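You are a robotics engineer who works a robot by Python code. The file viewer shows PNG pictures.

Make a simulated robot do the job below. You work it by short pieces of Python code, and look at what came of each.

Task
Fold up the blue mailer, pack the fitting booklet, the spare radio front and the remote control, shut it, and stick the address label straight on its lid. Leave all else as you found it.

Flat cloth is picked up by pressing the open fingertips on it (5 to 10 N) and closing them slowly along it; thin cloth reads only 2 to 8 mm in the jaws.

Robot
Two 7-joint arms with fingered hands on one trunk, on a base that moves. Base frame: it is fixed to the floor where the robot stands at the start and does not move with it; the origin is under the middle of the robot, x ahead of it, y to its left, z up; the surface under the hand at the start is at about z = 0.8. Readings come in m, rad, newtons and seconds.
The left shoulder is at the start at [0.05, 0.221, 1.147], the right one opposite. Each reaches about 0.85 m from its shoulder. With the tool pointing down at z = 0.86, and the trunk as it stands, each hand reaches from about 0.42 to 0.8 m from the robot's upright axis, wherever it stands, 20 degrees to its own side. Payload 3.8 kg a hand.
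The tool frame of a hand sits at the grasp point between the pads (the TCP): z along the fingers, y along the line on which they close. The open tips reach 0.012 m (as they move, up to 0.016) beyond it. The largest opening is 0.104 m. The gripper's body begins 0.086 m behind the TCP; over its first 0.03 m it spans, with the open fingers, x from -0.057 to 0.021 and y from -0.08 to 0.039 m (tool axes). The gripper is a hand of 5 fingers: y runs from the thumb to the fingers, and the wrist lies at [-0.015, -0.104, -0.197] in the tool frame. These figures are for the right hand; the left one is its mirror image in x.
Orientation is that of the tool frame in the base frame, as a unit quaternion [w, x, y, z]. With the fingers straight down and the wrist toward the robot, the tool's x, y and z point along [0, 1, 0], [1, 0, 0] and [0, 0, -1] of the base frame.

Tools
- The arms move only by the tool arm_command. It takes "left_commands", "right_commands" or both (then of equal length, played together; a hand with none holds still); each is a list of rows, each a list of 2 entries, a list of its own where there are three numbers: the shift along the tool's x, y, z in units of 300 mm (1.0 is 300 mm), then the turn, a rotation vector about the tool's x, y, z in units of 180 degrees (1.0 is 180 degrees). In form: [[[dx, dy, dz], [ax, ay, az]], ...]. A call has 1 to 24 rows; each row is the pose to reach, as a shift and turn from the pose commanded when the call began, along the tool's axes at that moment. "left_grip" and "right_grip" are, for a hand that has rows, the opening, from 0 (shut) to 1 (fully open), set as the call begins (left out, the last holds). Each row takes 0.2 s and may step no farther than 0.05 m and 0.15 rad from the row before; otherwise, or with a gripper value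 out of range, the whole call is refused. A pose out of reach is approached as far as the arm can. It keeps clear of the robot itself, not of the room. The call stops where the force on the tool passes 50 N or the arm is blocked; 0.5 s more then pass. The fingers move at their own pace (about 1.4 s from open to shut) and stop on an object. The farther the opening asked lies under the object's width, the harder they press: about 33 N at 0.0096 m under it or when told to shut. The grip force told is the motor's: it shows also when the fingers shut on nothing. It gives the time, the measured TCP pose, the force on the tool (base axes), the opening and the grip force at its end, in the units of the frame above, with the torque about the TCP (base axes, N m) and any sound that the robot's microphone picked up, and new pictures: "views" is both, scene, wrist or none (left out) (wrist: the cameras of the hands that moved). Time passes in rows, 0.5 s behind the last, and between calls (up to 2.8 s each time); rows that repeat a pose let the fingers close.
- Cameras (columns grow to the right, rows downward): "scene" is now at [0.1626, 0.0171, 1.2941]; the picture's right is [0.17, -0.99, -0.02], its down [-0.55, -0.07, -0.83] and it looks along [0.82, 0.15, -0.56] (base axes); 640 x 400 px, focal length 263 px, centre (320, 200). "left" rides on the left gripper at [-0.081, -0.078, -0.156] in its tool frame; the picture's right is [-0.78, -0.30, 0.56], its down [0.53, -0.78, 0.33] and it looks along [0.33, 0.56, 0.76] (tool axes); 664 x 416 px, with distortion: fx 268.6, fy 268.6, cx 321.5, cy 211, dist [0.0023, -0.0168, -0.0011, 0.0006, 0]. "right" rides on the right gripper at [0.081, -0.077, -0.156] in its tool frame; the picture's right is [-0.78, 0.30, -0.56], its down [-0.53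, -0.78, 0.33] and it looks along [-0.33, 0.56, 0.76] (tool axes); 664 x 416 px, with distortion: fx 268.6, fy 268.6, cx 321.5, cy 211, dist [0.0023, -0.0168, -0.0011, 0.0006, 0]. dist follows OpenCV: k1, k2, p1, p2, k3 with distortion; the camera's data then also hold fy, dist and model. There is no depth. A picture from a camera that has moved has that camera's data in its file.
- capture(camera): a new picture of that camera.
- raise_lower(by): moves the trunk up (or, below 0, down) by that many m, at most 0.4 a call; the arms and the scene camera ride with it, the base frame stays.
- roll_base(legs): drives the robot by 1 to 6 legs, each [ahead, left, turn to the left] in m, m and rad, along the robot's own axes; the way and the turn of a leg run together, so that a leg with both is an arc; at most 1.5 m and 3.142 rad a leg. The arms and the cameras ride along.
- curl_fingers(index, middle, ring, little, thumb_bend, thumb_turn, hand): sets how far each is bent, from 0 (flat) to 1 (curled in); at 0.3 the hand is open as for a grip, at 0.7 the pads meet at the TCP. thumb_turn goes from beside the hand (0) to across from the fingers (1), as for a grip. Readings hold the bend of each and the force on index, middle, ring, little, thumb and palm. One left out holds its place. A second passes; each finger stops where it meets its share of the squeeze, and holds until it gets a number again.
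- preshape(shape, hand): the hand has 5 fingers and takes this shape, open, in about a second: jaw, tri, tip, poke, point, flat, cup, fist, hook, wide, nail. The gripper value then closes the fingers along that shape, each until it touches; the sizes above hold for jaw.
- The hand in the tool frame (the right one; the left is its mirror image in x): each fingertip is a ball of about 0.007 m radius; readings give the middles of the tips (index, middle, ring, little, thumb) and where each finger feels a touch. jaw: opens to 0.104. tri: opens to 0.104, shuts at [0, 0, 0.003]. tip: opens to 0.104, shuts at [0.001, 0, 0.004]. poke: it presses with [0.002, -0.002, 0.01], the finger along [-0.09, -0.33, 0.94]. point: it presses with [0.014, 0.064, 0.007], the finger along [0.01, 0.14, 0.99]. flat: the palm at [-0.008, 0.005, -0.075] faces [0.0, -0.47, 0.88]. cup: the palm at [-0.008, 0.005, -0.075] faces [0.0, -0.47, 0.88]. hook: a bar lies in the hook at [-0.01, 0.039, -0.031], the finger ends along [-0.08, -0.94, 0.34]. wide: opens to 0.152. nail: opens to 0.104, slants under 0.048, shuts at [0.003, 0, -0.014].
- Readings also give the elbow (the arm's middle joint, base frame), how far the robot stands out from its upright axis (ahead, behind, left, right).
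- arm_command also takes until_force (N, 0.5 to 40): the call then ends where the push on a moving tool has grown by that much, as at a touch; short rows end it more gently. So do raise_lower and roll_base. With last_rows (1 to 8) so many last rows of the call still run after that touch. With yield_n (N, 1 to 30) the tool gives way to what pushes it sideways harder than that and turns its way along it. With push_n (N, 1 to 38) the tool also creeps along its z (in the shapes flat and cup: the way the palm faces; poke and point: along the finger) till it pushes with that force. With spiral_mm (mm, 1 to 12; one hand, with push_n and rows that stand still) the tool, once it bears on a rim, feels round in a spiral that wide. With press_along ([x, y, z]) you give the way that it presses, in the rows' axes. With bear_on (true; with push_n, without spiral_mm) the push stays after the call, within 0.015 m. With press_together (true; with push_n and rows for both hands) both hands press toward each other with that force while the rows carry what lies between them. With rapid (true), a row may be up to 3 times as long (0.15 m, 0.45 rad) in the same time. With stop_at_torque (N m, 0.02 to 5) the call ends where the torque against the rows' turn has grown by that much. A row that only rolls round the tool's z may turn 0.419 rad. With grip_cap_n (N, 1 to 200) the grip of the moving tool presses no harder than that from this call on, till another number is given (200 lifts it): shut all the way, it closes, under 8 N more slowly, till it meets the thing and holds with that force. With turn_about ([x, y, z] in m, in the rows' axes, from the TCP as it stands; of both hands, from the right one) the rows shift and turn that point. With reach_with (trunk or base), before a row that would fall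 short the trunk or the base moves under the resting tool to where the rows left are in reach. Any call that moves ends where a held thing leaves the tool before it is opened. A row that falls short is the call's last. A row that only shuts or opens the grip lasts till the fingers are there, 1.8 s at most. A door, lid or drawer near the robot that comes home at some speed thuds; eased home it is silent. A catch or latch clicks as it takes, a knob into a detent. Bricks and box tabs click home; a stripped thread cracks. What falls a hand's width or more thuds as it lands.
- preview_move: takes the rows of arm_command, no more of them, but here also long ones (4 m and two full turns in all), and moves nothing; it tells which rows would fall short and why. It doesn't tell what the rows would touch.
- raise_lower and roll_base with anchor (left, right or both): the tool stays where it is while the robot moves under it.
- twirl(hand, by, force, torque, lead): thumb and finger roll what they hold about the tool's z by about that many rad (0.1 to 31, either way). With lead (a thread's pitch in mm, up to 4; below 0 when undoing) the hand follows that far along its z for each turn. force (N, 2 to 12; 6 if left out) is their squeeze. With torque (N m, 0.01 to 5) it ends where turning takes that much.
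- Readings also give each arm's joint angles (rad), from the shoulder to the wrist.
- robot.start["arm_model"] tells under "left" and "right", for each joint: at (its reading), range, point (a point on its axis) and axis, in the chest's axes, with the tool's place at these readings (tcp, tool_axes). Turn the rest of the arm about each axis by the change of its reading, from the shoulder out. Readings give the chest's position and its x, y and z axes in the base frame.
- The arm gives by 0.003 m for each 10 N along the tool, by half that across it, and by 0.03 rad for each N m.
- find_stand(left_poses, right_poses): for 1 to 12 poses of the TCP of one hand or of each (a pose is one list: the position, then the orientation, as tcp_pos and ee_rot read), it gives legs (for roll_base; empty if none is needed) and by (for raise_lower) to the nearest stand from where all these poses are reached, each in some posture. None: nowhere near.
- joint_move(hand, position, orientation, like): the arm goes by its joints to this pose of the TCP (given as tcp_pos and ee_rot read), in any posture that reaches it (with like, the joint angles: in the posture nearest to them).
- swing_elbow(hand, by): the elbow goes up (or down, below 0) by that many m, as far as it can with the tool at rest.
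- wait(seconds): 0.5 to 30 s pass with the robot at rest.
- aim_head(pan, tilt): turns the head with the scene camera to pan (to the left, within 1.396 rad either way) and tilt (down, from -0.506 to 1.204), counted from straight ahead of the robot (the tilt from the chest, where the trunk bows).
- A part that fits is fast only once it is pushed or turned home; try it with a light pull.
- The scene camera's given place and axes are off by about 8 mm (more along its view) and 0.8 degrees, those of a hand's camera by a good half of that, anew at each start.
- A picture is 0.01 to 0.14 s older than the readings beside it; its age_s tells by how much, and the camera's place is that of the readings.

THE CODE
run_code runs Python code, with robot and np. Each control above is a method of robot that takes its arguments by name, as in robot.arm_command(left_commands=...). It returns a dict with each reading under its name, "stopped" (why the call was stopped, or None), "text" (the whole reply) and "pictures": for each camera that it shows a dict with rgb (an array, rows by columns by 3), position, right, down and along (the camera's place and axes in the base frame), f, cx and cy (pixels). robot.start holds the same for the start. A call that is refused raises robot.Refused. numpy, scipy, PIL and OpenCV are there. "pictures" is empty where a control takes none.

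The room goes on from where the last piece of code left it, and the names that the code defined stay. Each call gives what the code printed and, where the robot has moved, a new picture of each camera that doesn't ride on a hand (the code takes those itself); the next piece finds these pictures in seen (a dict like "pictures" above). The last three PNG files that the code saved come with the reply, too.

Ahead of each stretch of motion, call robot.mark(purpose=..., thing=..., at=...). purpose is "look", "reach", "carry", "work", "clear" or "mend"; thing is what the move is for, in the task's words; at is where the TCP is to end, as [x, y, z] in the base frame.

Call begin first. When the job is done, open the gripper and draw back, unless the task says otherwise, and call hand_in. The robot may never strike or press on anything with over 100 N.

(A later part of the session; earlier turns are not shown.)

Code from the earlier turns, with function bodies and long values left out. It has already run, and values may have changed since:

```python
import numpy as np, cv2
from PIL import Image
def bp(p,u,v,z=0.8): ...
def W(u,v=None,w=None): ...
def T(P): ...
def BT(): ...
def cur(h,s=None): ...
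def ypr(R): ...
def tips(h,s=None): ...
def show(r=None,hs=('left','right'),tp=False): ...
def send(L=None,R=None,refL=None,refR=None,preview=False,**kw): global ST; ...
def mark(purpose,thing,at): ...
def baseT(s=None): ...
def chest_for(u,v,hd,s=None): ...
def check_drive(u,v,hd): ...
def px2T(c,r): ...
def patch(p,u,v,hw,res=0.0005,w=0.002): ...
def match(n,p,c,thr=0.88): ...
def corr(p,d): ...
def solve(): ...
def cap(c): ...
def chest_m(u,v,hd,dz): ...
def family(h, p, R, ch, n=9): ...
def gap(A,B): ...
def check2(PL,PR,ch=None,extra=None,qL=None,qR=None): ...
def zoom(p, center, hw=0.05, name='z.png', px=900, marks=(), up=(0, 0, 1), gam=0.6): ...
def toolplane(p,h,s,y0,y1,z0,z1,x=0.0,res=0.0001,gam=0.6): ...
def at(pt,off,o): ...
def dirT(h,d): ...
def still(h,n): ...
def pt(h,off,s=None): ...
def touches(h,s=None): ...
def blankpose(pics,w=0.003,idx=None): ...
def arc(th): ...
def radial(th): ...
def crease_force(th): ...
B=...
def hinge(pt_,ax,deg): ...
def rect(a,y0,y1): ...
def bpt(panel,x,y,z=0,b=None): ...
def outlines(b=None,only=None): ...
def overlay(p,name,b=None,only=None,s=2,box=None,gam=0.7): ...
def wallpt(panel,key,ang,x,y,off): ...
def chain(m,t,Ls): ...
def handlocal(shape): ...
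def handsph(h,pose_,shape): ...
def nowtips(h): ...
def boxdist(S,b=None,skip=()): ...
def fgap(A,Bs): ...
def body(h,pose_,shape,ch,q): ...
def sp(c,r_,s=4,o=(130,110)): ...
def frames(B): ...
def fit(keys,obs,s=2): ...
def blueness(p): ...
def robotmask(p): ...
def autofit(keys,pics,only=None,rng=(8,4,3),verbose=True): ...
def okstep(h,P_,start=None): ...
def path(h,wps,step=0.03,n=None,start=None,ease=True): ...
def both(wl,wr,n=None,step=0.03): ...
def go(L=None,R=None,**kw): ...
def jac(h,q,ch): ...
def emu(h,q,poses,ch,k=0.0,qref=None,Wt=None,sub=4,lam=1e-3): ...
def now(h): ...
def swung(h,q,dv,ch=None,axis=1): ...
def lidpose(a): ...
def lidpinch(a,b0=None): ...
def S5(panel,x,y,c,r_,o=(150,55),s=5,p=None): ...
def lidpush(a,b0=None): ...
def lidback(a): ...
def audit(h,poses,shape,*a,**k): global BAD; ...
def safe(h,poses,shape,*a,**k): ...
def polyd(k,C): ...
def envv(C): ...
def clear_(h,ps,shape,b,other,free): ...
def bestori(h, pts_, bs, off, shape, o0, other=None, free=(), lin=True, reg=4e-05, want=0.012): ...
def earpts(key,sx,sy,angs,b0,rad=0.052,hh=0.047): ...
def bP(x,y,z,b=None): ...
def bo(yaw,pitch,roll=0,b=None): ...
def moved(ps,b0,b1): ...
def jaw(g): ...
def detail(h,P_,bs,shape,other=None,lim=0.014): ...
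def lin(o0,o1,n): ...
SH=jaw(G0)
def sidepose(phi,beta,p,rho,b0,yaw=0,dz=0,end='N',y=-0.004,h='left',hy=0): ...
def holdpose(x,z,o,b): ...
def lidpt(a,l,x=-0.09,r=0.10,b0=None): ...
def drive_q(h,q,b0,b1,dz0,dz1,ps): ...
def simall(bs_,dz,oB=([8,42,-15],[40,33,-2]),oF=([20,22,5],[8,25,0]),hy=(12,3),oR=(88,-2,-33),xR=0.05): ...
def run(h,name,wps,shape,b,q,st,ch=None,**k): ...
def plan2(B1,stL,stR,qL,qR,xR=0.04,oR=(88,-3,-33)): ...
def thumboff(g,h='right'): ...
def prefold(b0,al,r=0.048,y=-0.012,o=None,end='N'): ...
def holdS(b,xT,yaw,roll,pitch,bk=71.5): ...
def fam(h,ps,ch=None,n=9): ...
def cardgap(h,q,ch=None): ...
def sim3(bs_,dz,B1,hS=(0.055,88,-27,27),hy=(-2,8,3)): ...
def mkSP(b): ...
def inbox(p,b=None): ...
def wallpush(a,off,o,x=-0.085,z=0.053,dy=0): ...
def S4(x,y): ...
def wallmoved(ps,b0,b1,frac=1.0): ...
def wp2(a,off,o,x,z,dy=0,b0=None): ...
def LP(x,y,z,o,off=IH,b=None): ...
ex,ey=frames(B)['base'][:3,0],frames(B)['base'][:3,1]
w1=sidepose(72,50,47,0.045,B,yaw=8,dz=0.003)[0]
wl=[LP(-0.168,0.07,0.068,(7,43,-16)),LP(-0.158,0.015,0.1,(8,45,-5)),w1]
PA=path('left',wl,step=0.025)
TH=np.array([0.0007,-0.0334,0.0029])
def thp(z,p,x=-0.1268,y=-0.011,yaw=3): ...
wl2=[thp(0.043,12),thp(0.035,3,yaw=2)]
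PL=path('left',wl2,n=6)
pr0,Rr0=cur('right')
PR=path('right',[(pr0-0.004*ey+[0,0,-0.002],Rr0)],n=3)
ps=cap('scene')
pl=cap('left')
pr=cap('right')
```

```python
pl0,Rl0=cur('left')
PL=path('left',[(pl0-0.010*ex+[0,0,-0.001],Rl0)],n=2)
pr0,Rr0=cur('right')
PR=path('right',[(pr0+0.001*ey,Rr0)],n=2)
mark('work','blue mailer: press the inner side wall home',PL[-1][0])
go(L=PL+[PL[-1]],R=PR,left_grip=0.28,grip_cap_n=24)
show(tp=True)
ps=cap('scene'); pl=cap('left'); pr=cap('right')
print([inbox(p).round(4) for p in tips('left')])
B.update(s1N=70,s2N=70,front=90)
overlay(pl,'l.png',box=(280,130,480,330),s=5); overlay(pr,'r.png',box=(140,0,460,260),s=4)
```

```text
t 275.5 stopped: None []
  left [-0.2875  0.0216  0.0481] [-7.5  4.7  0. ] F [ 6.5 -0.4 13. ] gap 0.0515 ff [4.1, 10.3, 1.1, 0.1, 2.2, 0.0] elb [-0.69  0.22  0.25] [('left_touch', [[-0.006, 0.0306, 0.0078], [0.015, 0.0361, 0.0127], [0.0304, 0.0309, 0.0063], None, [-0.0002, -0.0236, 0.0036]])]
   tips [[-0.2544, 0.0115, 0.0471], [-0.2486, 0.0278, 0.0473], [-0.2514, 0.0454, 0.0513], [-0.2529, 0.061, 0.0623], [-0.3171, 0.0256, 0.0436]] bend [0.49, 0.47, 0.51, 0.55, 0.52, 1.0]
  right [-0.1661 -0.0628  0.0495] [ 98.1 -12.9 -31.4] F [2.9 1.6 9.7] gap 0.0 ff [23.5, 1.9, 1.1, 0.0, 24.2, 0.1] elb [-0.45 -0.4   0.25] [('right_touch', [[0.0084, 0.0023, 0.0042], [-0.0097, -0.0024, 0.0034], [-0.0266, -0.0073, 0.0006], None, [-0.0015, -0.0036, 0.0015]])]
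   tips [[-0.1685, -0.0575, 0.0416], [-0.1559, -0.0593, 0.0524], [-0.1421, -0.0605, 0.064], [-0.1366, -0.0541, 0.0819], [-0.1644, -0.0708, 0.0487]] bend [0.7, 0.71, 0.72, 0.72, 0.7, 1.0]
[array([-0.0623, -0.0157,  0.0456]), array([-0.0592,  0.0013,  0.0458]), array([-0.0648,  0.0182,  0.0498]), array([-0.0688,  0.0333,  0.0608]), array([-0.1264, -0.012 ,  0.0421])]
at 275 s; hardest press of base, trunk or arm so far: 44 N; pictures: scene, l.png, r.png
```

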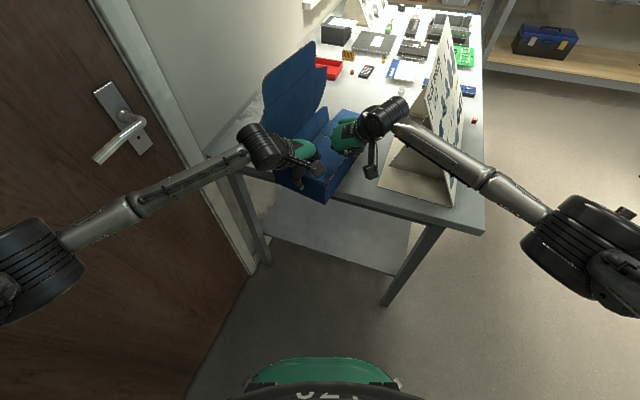

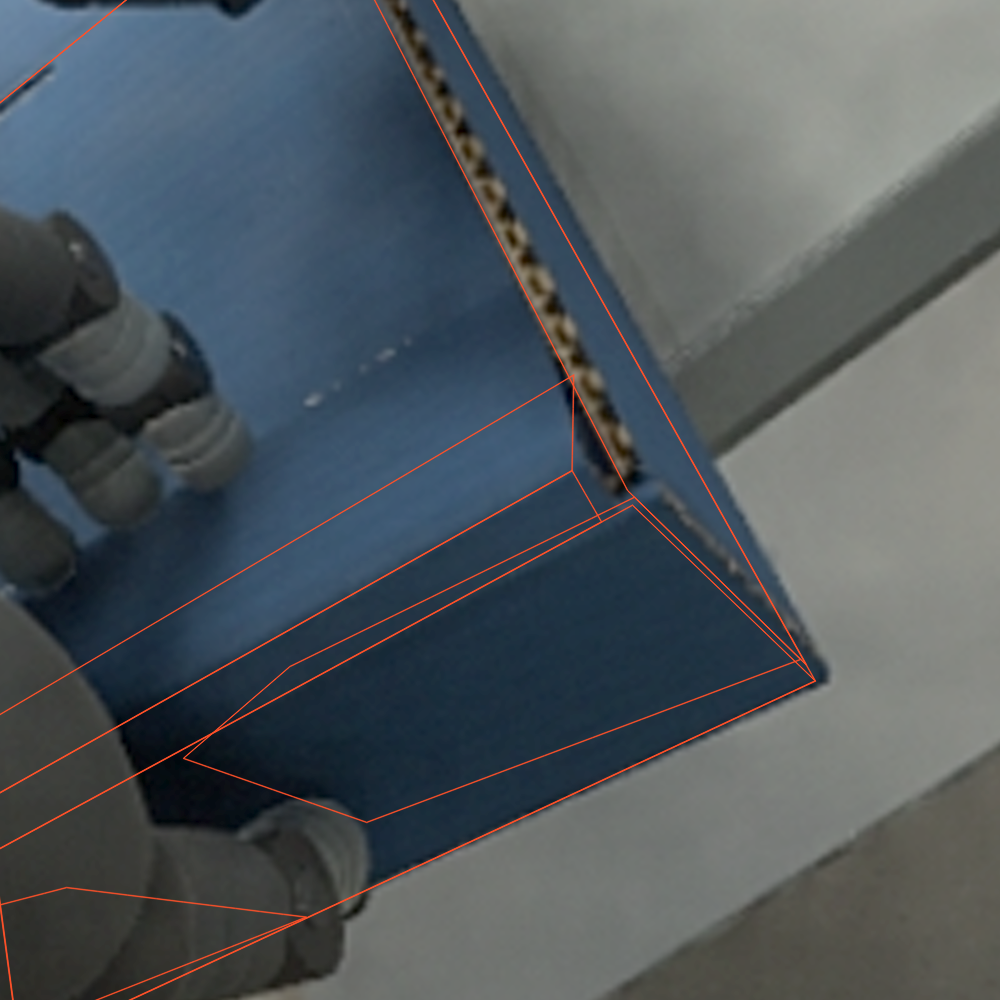

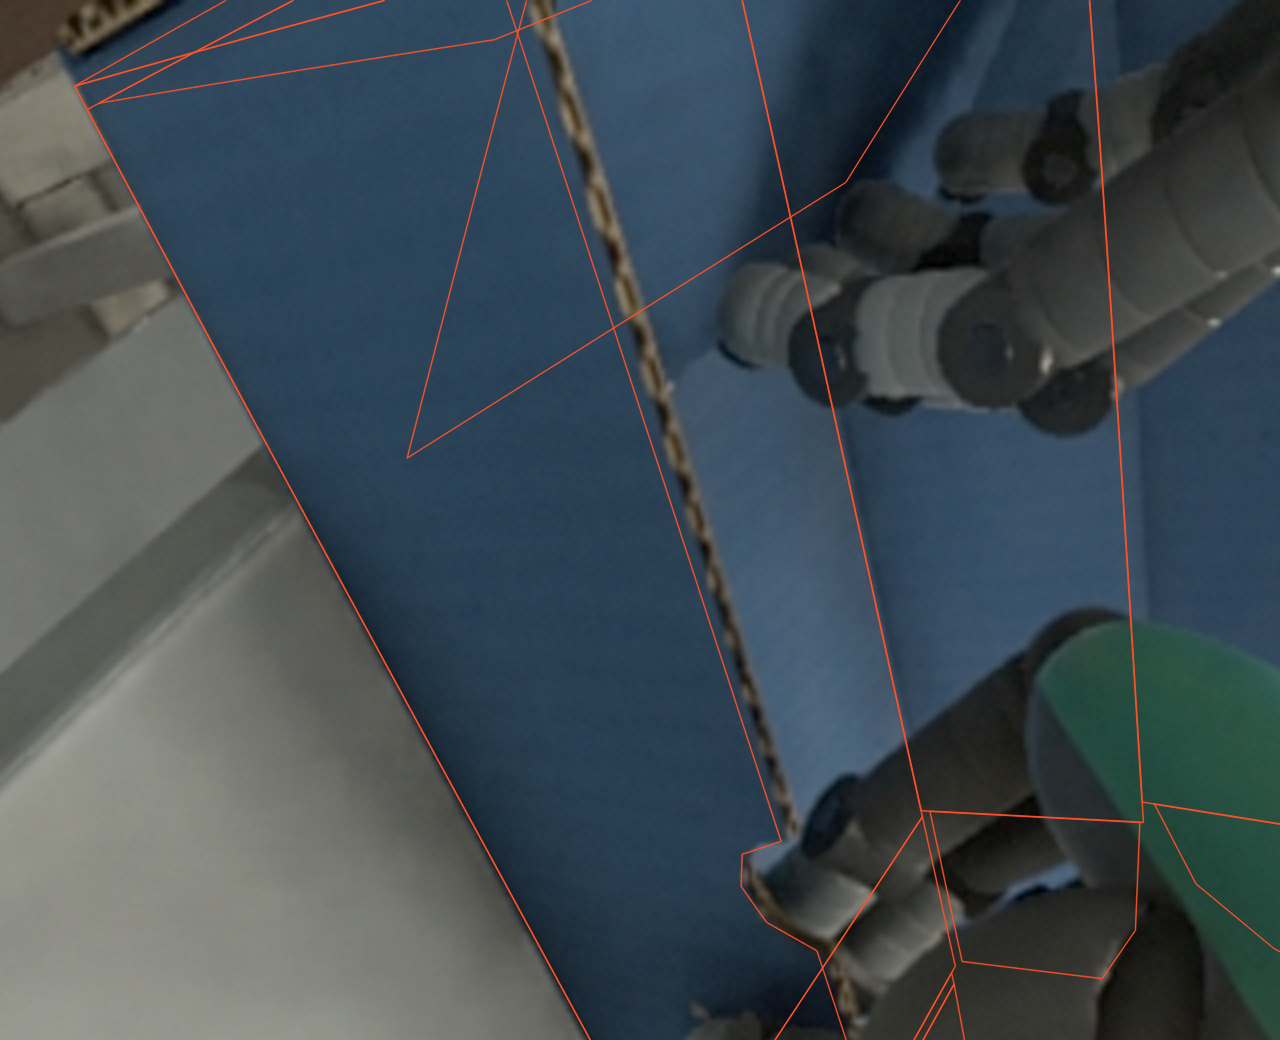

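```python
B.update(s1N=63,s2N=63,front=91.5)
autofit(['u','v','yaw','front','back','lid'],[ps,pl,pr],only=('base','front','back','lid','tuck','eFF','eBF','wF','sF'),rng=(4,3,2))
bold=dict(B,u=-0.1881,v=0.0199,yaw=-12)
pp=dict(pr);pp['position']=np.array(pr['position'])+BT()@np.array([0.0009,0.0022,0.0006])
for uv in [(293,24.2),(312.5,18)]:
    for z in (0.003,0.006):
        print(uv,inbox(T(bp(pp,uv,W(0,0,z)[2]) if False else 0*W(0,0,0)+bp(pp,uv,z)),bold) if False else '',end='')
overlay(ps,'s.png',box=(220,20,400,220),s=5);overlay(pr,'r.png');overlay(pl,'l.png')
```

```text
{'u': -0.1905, 'v': 0.0164, 'yaw': -9.6, 'front': 92.2, 'back': 85.5, 'lid': 7.2} n [108, 34, 69] med 0.3
(293, 24.2) (293, 24.2) (312.5, 18) (312.5, 18)
at 275 s; hardest press of base, trunk or arm so far: 44 N; pictures: s.png, r.png, l.png
```

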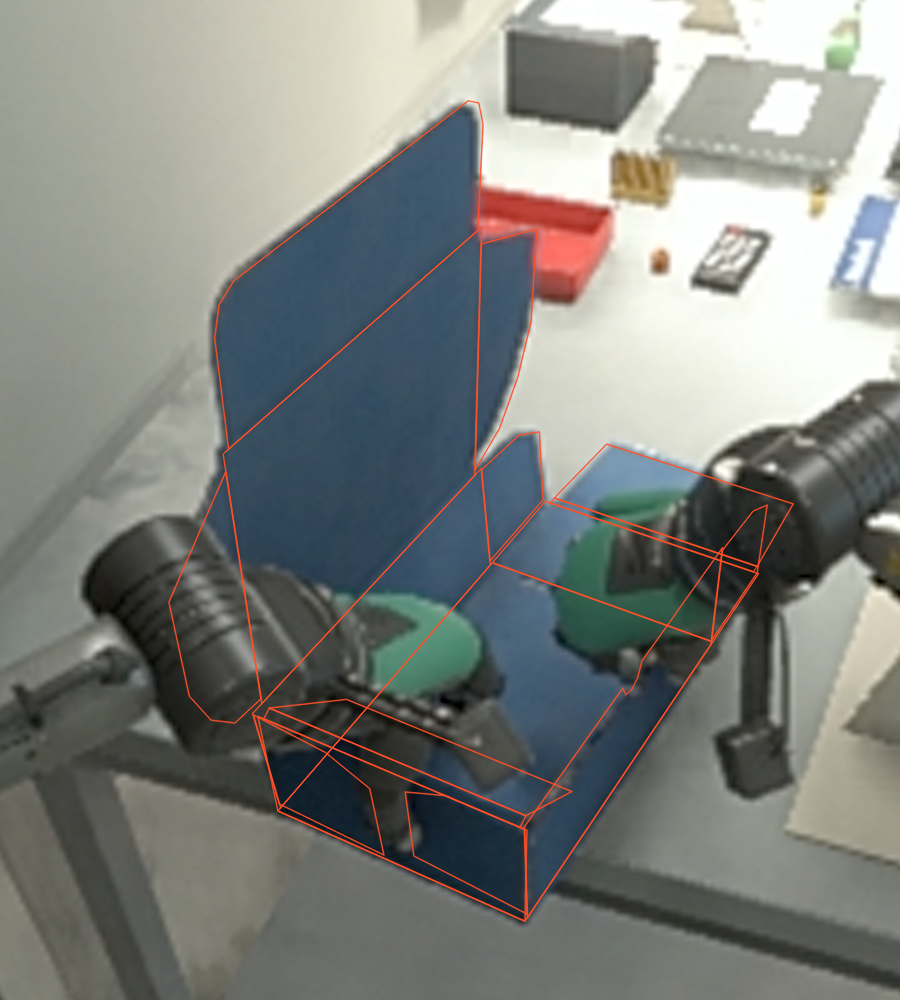

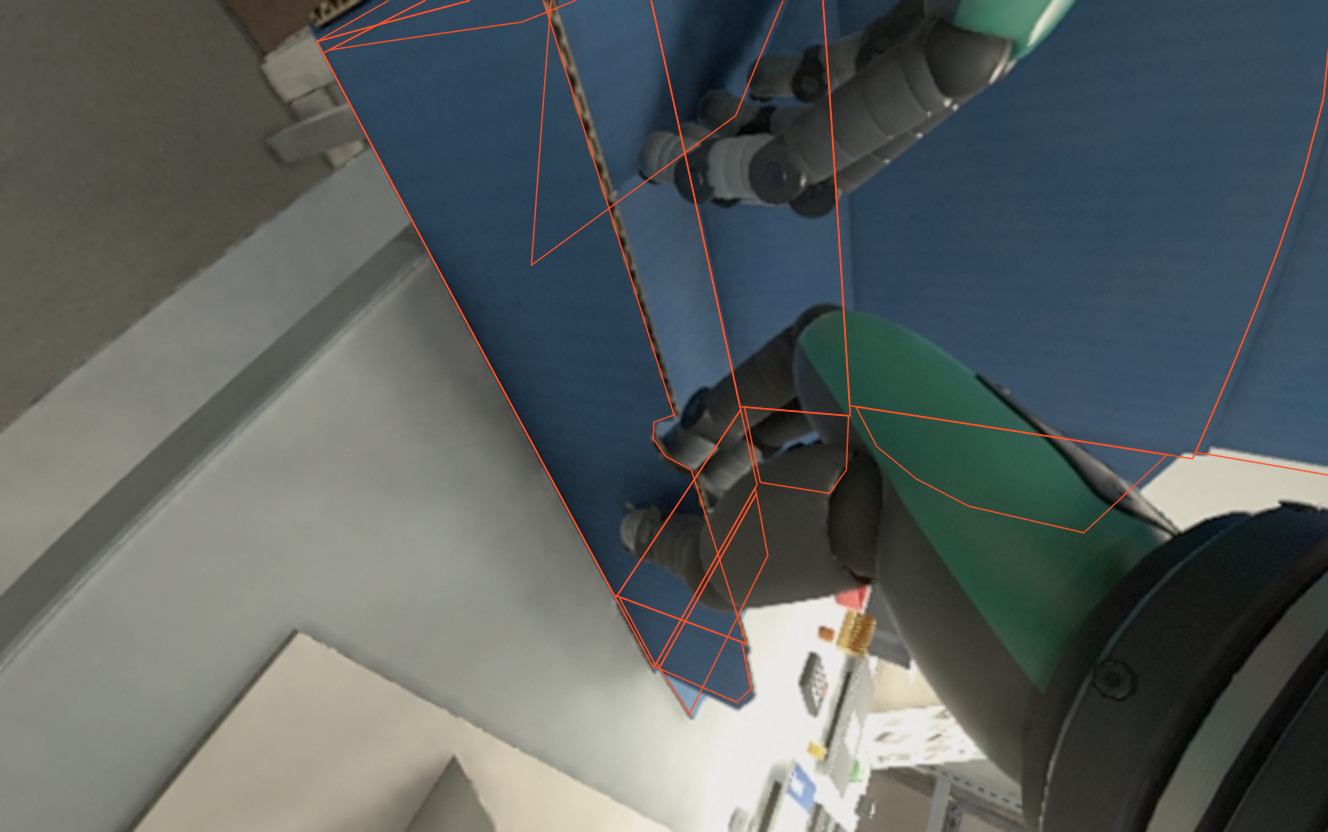

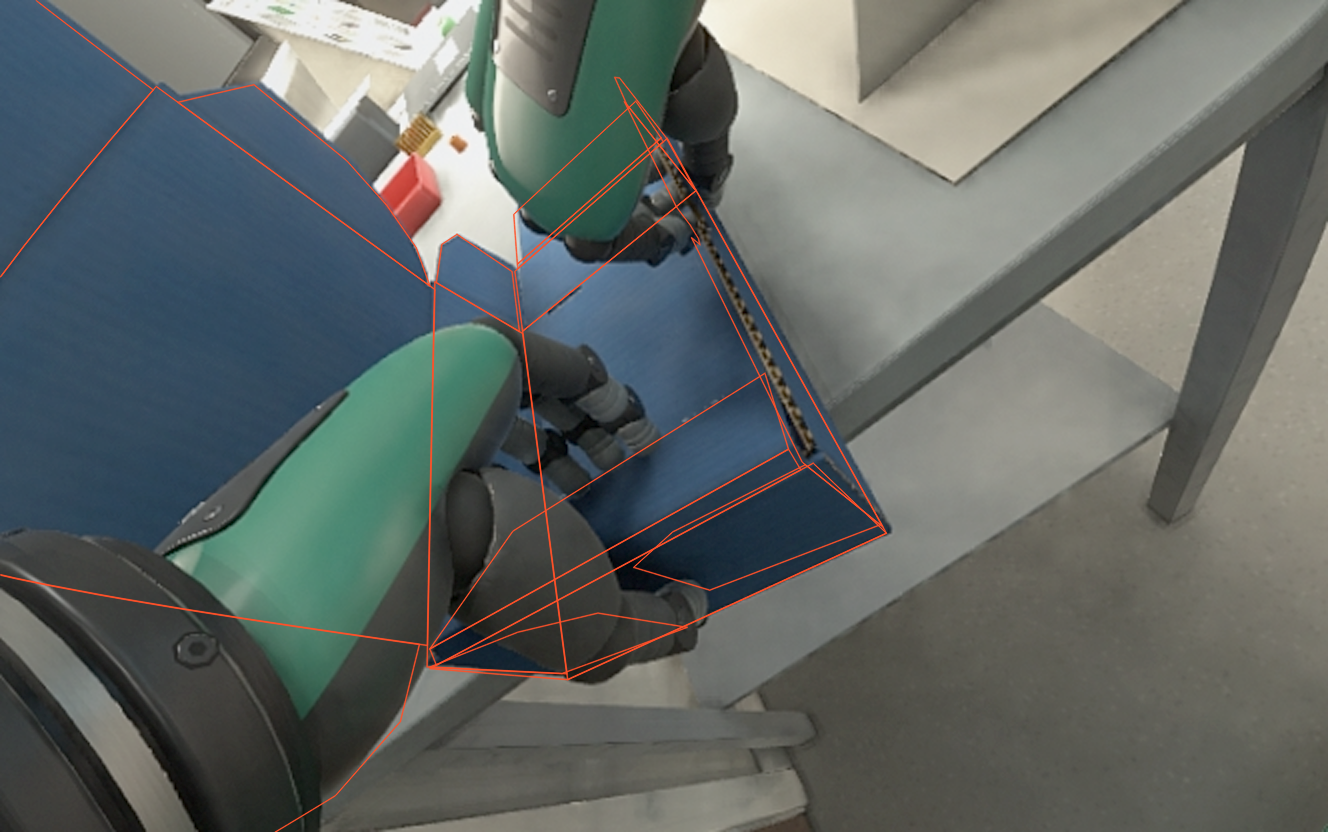

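```python
for uv in [(293,24.2),(312.5,18)]:
    for z in (0.003,0.006):
        print(uv,z,inbox(T(bp(pp,uv[0],uv[1],W(0,0,z)[2])),bold).round(4))
def raw(p,name,box,s,gam=0.6,gain=1.0):
    im=p['rgb'][box[1]:box[3],box[0]:box[2]].astype(float)/255
    im=cv2.resize(im,None,fx=s,fy=s,interpolation=cv2.INTER_CUBIC);im=np.clip(im*gain,0,1)**gam
    Image.fromarray((im*255).astype(np.uint8)).save(name)
def avg(cam,n=8):
    P=[cap(cam) for _ in range(n)];p=dict(P[0]);p['rgb']=np.mean([q['rgb'].astype(float) for q in P],0).round().astype(np.uint8);return p
pl=avg('left');pr=avg('right')
raw(pl,'l.png',(340,170,460,280),9,gain=1.6);raw(pr,'r.png',(260,0,460,130),6,gain=1.6);raw(pl,'l2.png',(190,260,330,360),8,gain=2)
```

```text
(293, 24.2) 0.003 [-0.097   0.0178  0.0015]
(293, 24.2) 0.006 [-0.097   0.014   0.0045]
(312.5, 18) 0.003 [-0.0971  0.044   0.0015]
(312.5, 18) 0.006 [-0.0971  0.0396  0.0045]
at 275 s; hardest press of base, trunk or arm so far: 44 N; pictures: l.png, r.png, l2.png
```

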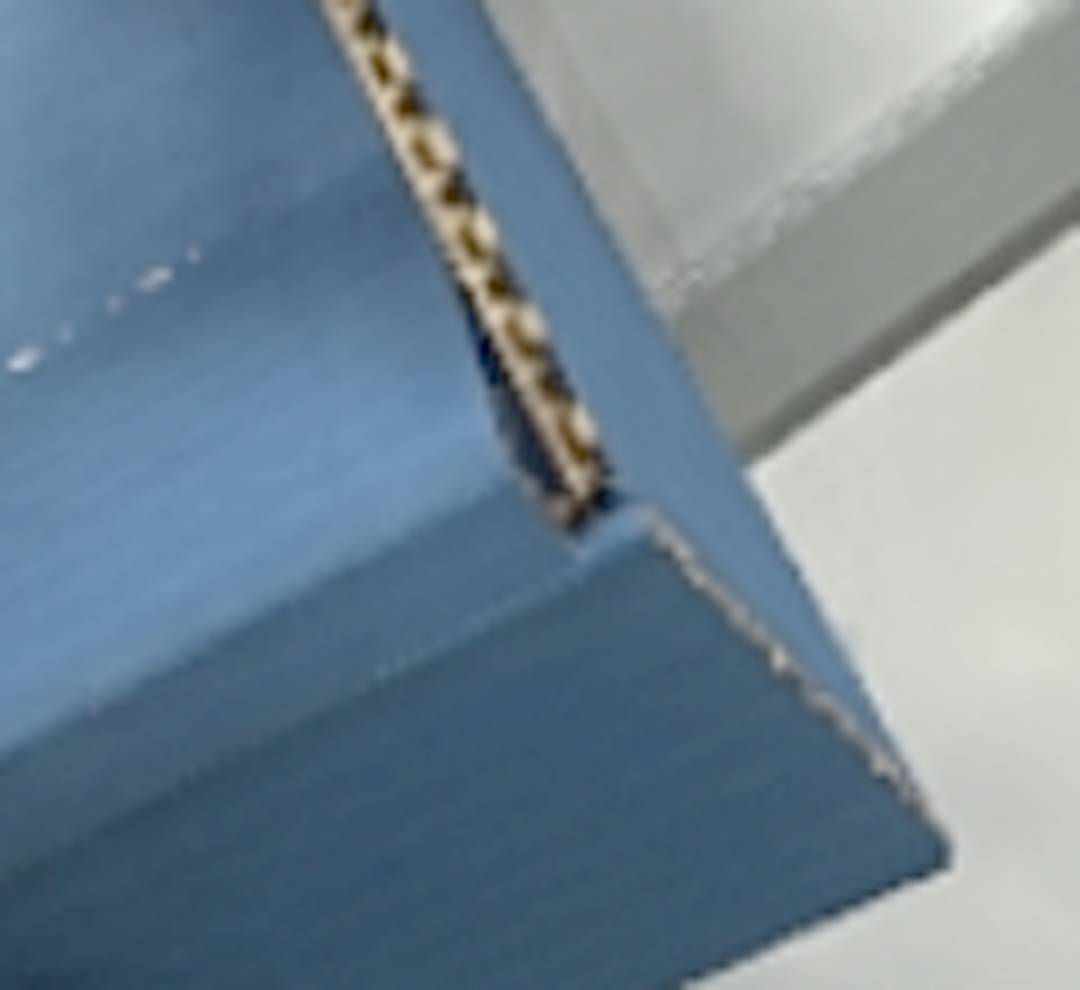

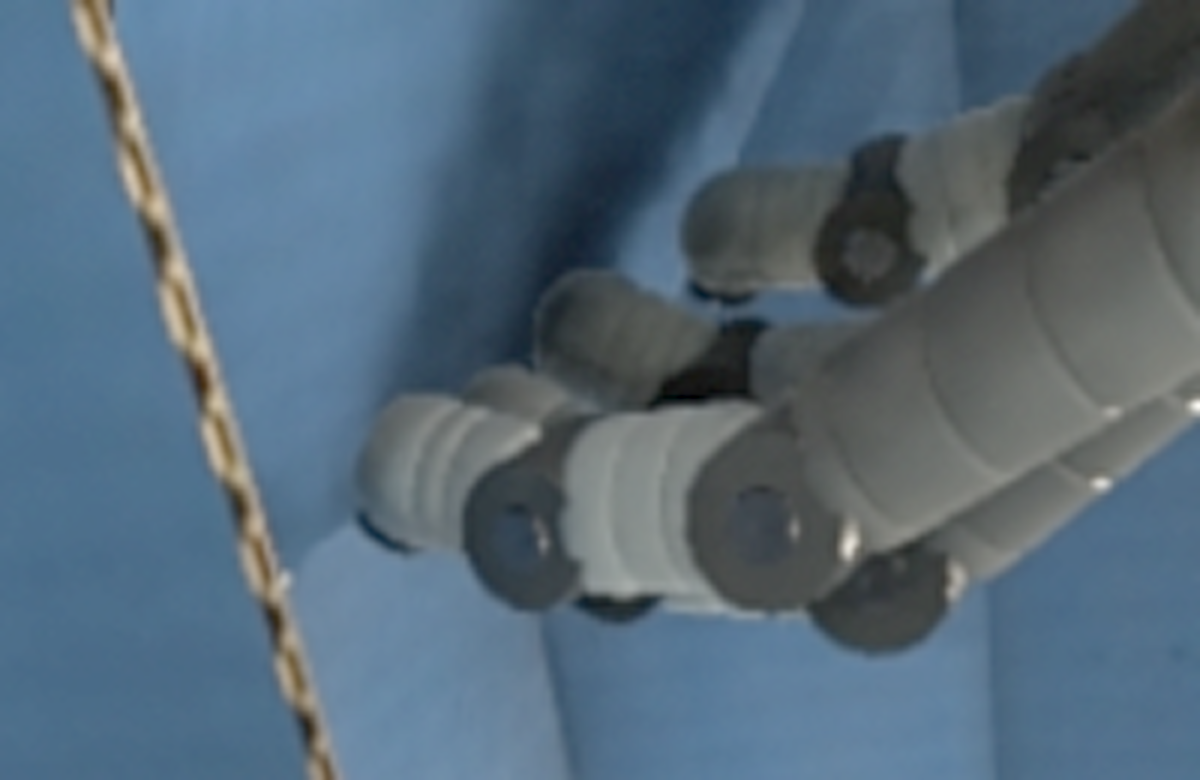

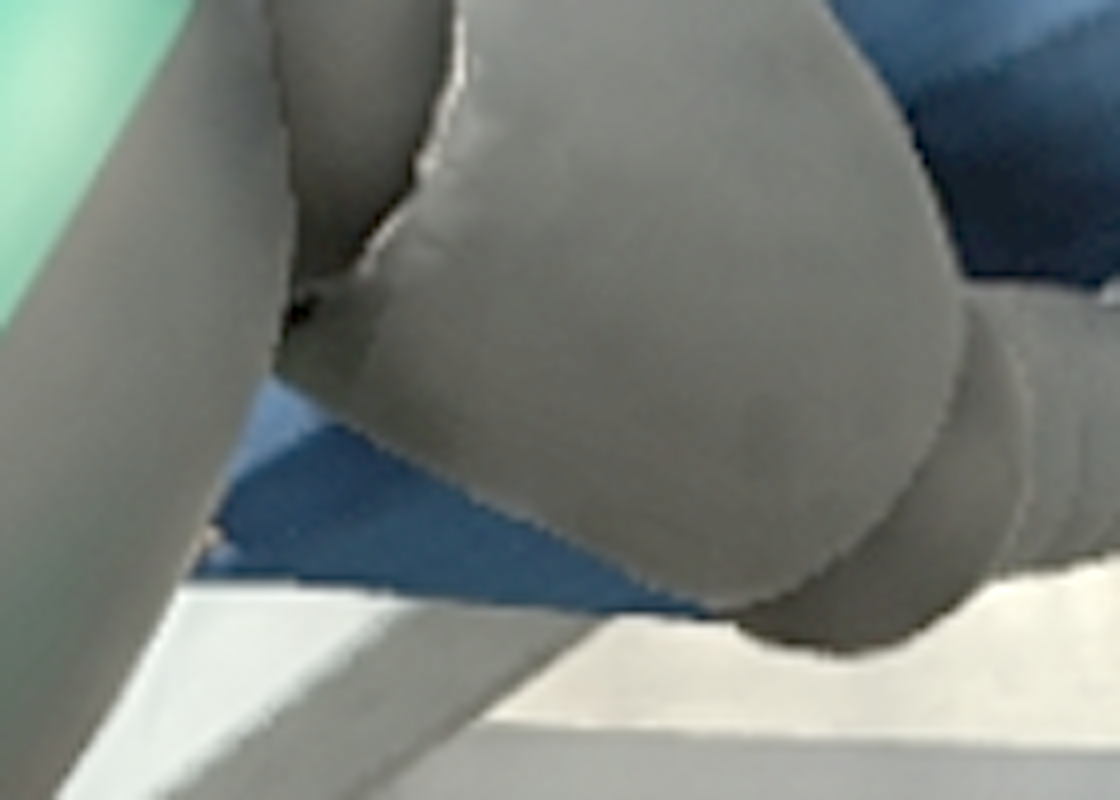

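```python
ex,ey=frames(B)['base'][:3,0],frames(B)['base'][:3,1]
pl0,Rl0=cur('left')
# commanded pose lies below/behind the measured one by the elastic give
cmdL=(thp(0.035,3,yaw=2)[0]-0.010*ex+[0,0,-0.001],thp(0.035,3,yaw=2)[1])
tgt=thp(0.047,14,x=-0.128)
PL=path('left',[tgt],n=4,start=cmdL)
pr0,Rr0=cur('right')
PR=[(pr0,Rr0),(pr0,Rr0),(pr0-0.001*ey,Rr0),(pr0-0.0022*ey,Rr0)]
mark('mend','blue mailer: unload the inner wall, ease the front wall out',tgt[0])
send(L=PL,R=PR,refL=cmdL,left_grip=0.48)
show(tp=True);print(tgt[0])
ps=cap('scene'); pl=avg('left'); pr=avg('right')
print([inbox(p).round(4) for p in tips('left')])
B.update(s1N=57,s2N=57,front=90)
autofit(['u','v','yaw','front','back','lid'],[ps,pl,pr],only=('base','front','back','lid','tuck','eFF','eBF','wF','sF'),rng=(4,3,2))
raw(pl,'l2.png',(350,170,470,280),9,gain=1.6);overlay(pl,'l.png'); overlay(pr,'r.png',box=(140,0,460,260),s=4)
```

```text
t 276.9 stopped: None []
  left [-0.2867  0.0235  0.0574] [-6.3 14.2 -0. ] F [-1.1  0.3  1.1] gap 0.0473 ff [0.0, 0.8, 0.0, 0.0, 1.8, 0.0] elb [-0.72  0.22  0.24] [('left_touch', [None, [0.0155, 0.0293, 0.0121], None, None, [-0.0003, -0.0261, 0.0052]])]
   tips [[-0.2577, 0.0142, 0.0608], [-0.2545, 0.0311, 0.0607], [-0.2533, 0.0482, 0.065], [-0.2577, 0.0631, 0.0756], [-0.3172, 0.0268, 0.0465]] bend [0.52, 0.52, 0.51, 0.56, 0.52, 1.0]
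  right [-0.1668 -0.063   0.0491] [ 98.  -12.7 -31.5] F [ 1.4  2.9 10.9] gap 0.0 ff [22.2, 2.2, 1.2, 0.0, 22.3, 0.0] elb [-0.44 -0.4   0.25] [('right_touch', [[0.0058, 0.0018, 0.0044], [-0.01, -0.0009, 0.004], [-0.0258, -0.007, 0.0001], None, [-0.0009, -0.0029, 0.0026]])]
   tips [[-0.1688, -0.0585, 0.0428], [-0.1553, -0.0592, 0.0516], [-0.1428, -0.0608, 0.0637], [-0.1374, -0.0544, 0.0815], [-0.1651, -0.0717, 0.0476]] bend [0.7, 0.71, 0.72, 0.72, 0.7, 1.0]
[-0.28709893  0.02264298  0.05939405]
[array([-0.0659, -0.0134,  0.0593]), array([-0.0656,  0.0037,  0.0592]), array([-0.0672,  0.0208,  0.0635]), array([-0.0741,  0.0348,  0.0741]), array([-0.1267, -0.0109,  0.045 ])]
{'u': -0.1894, 'v': 0.018, 'yaw': -9.6, 'front': 88.4, 'back': 88.6, 'lid': 4.1} n [95, 53, 52] med 0.52
at 277 s; hardest press of base, trunk or arm so far: 44 N; pictures: scene, l2.png, l.png, r.png
```

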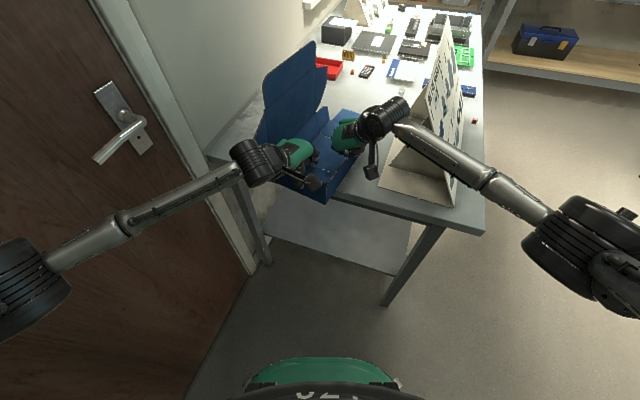

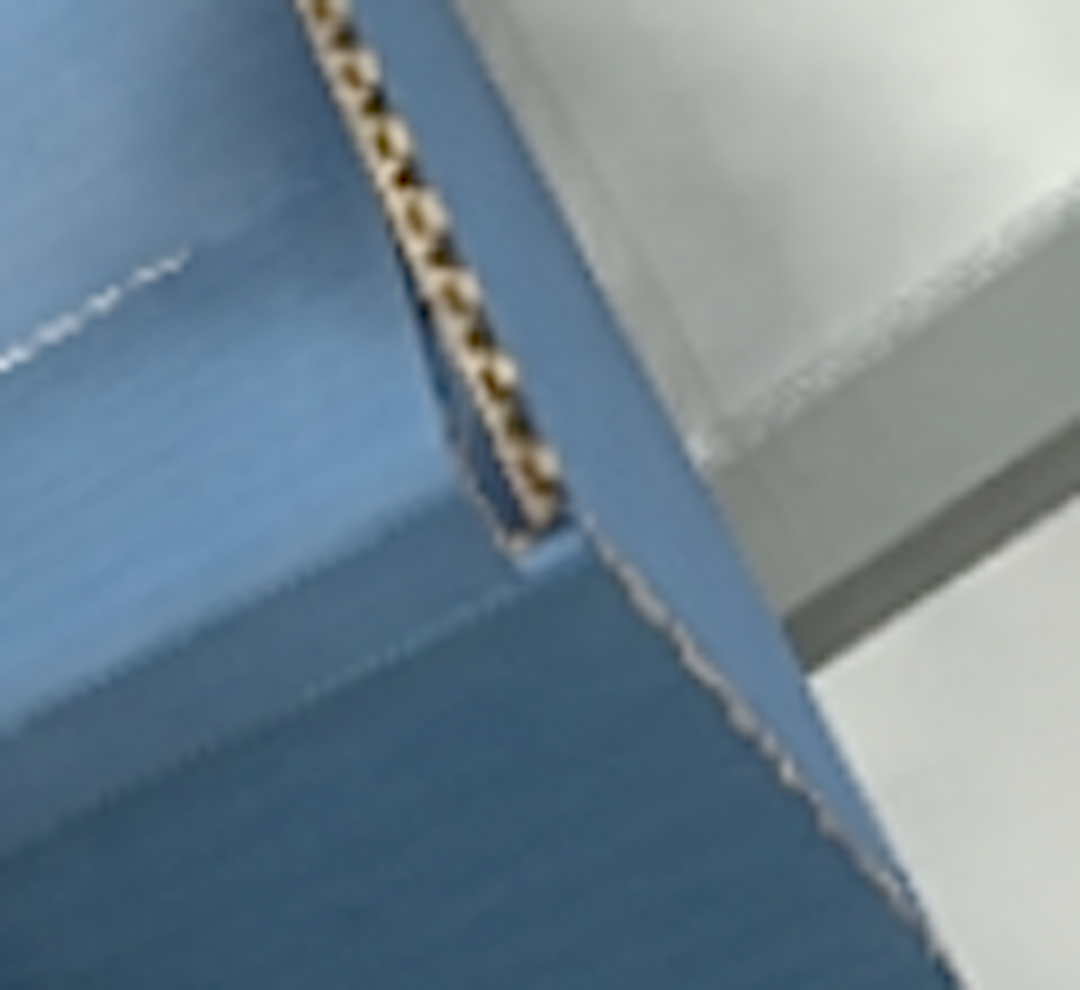

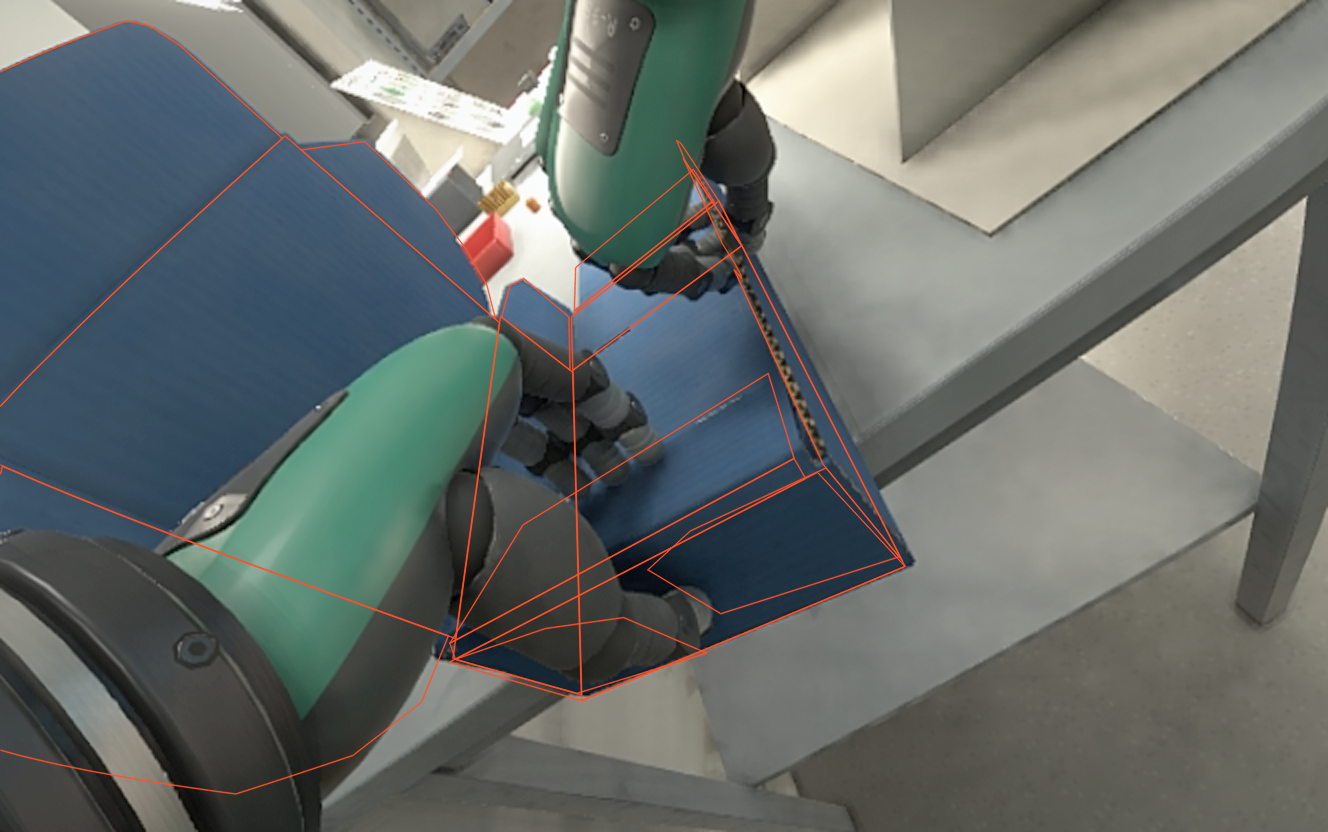

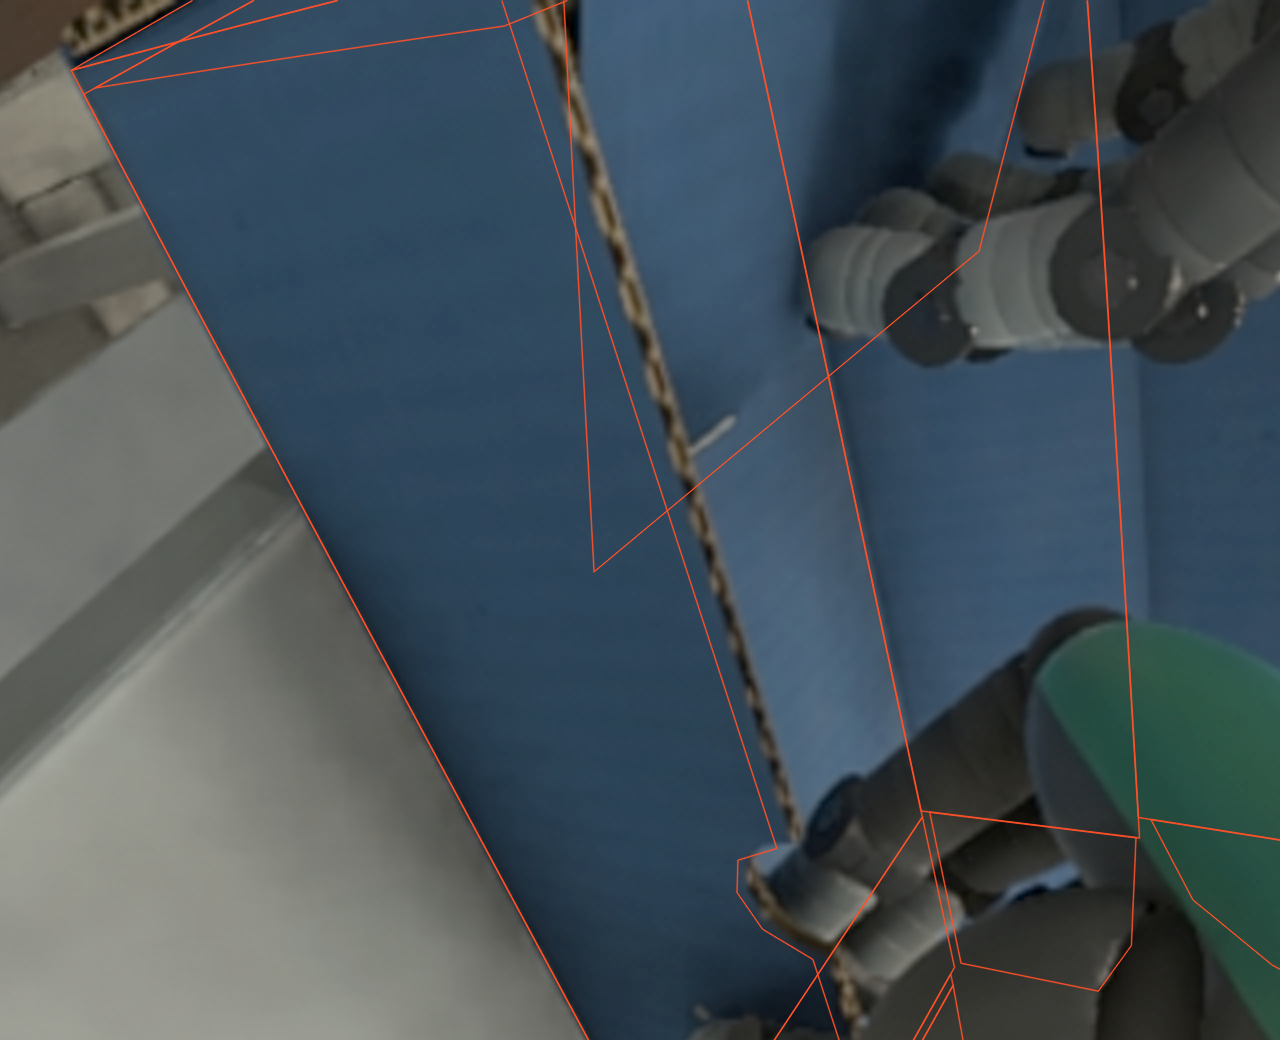

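```python
B.update(u=-0.1904,v=0.0168,yaw=-9.5,front=90.5,back=84,lid=9)
eR=wallmoved(cur('right'),B,dict(B,front=89),2.5);eR=(eR[0],eR[1]);print(eR[0]-cur('right')[0],ypr(eR[1]))
PR=path('right',[eR],n=2)
PL=path('left',[thp(0.041,9),thp(0.035,3,yaw=2)],n=5)
PL=[cur('left')]+PL
mark('work','blue mailer: roll the inner side wall over',PL[-1][0])
go(L=PL,R=PR,until_force=12)
show(tp=True)
ps=cap('scene'); pl=avg('left'); pr=avg('right')
print([inbox(p).round(4) for p in tips('left')])
raw(pl,'l2.png',(340,170,460,280),9,gain=1.6);B.update(s1N=67,s2N=67,front=89);overlay(pl,'l.png'); overlay(pr,'r.png',box=(140,0,460,260),s=4)
```

```text
[-2.05666156e-04 -1.22901249e-03 -1.02544397e-05] [ 95.7  -8.5 -32.5]
t 278.7 stopped: None []
  left [-0.2831  0.0215  0.0442] [-7.6  3.2 -0.2] F [-2.1  0.7  6.2] gap 0.0492 ff [0.8, 3.9, 0.1, 0.0, 2.3, 0.0] elb [-0.68  0.21  0.25] [('left_touch', [[-0.0058, 0.0259, 0.0076], [0.015, 0.0306, 0.0121], None, None, [-0.0001, -0.0281, 0.0027]])]
   tips [[-0.2542, 0.0116, 0.0418], [-0.25, 0.0285, 0.042], [-0.2482, 0.0454, 0.0458], [-0.2502, 0.0602, 0.0573], [-0.3162, 0.0269, 0.0392]] bend [0.52, 0.51, 0.51, 0.56, 0.51, 1.0]
  right [-0.1658 -0.0661  0.048 ] [ 95.9  -8.8 -32.1] F [1.2 2.7 9.1] gap 0.0 ff [22.3, 1.4, 1.4, 0.0, 21.9, 0.0] elb [-0.45 -0.42  0.24] [('right_touch', [[0.0054, 0.0027, 0.0051], [-0.0096, -0.0025, 0.0036], [-0.0254, -0.0055, 0.0011], None, [0.0001, -0.0028, 0.0019]])]
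   tips [[-0.1679, -0.0613, 0.042], [-0.1531, -0.0609, 0.0499], [-0.1429, -0.0645, 0.0636], [-0.1365, -0.0595, 0.081], [-0.1642, -0.073, 0.0467]] bend [0.7, 0.71, 0.72, 0.72, 0.7, 1.0]
[array([-0.0621, -0.0156,  0.0403]), array([-0.0608,  0.0017,  0.0405]), array([-0.0617,  0.0186,  0.0443]), array([-0.0662,  0.0329,  0.0558]), array([-0.1257, -0.0108,  0.0377])]
at 279 s; hardest press of base, trunk or arm so far: 44 N; pictures: scene, l2.png, l.png, r.png
```

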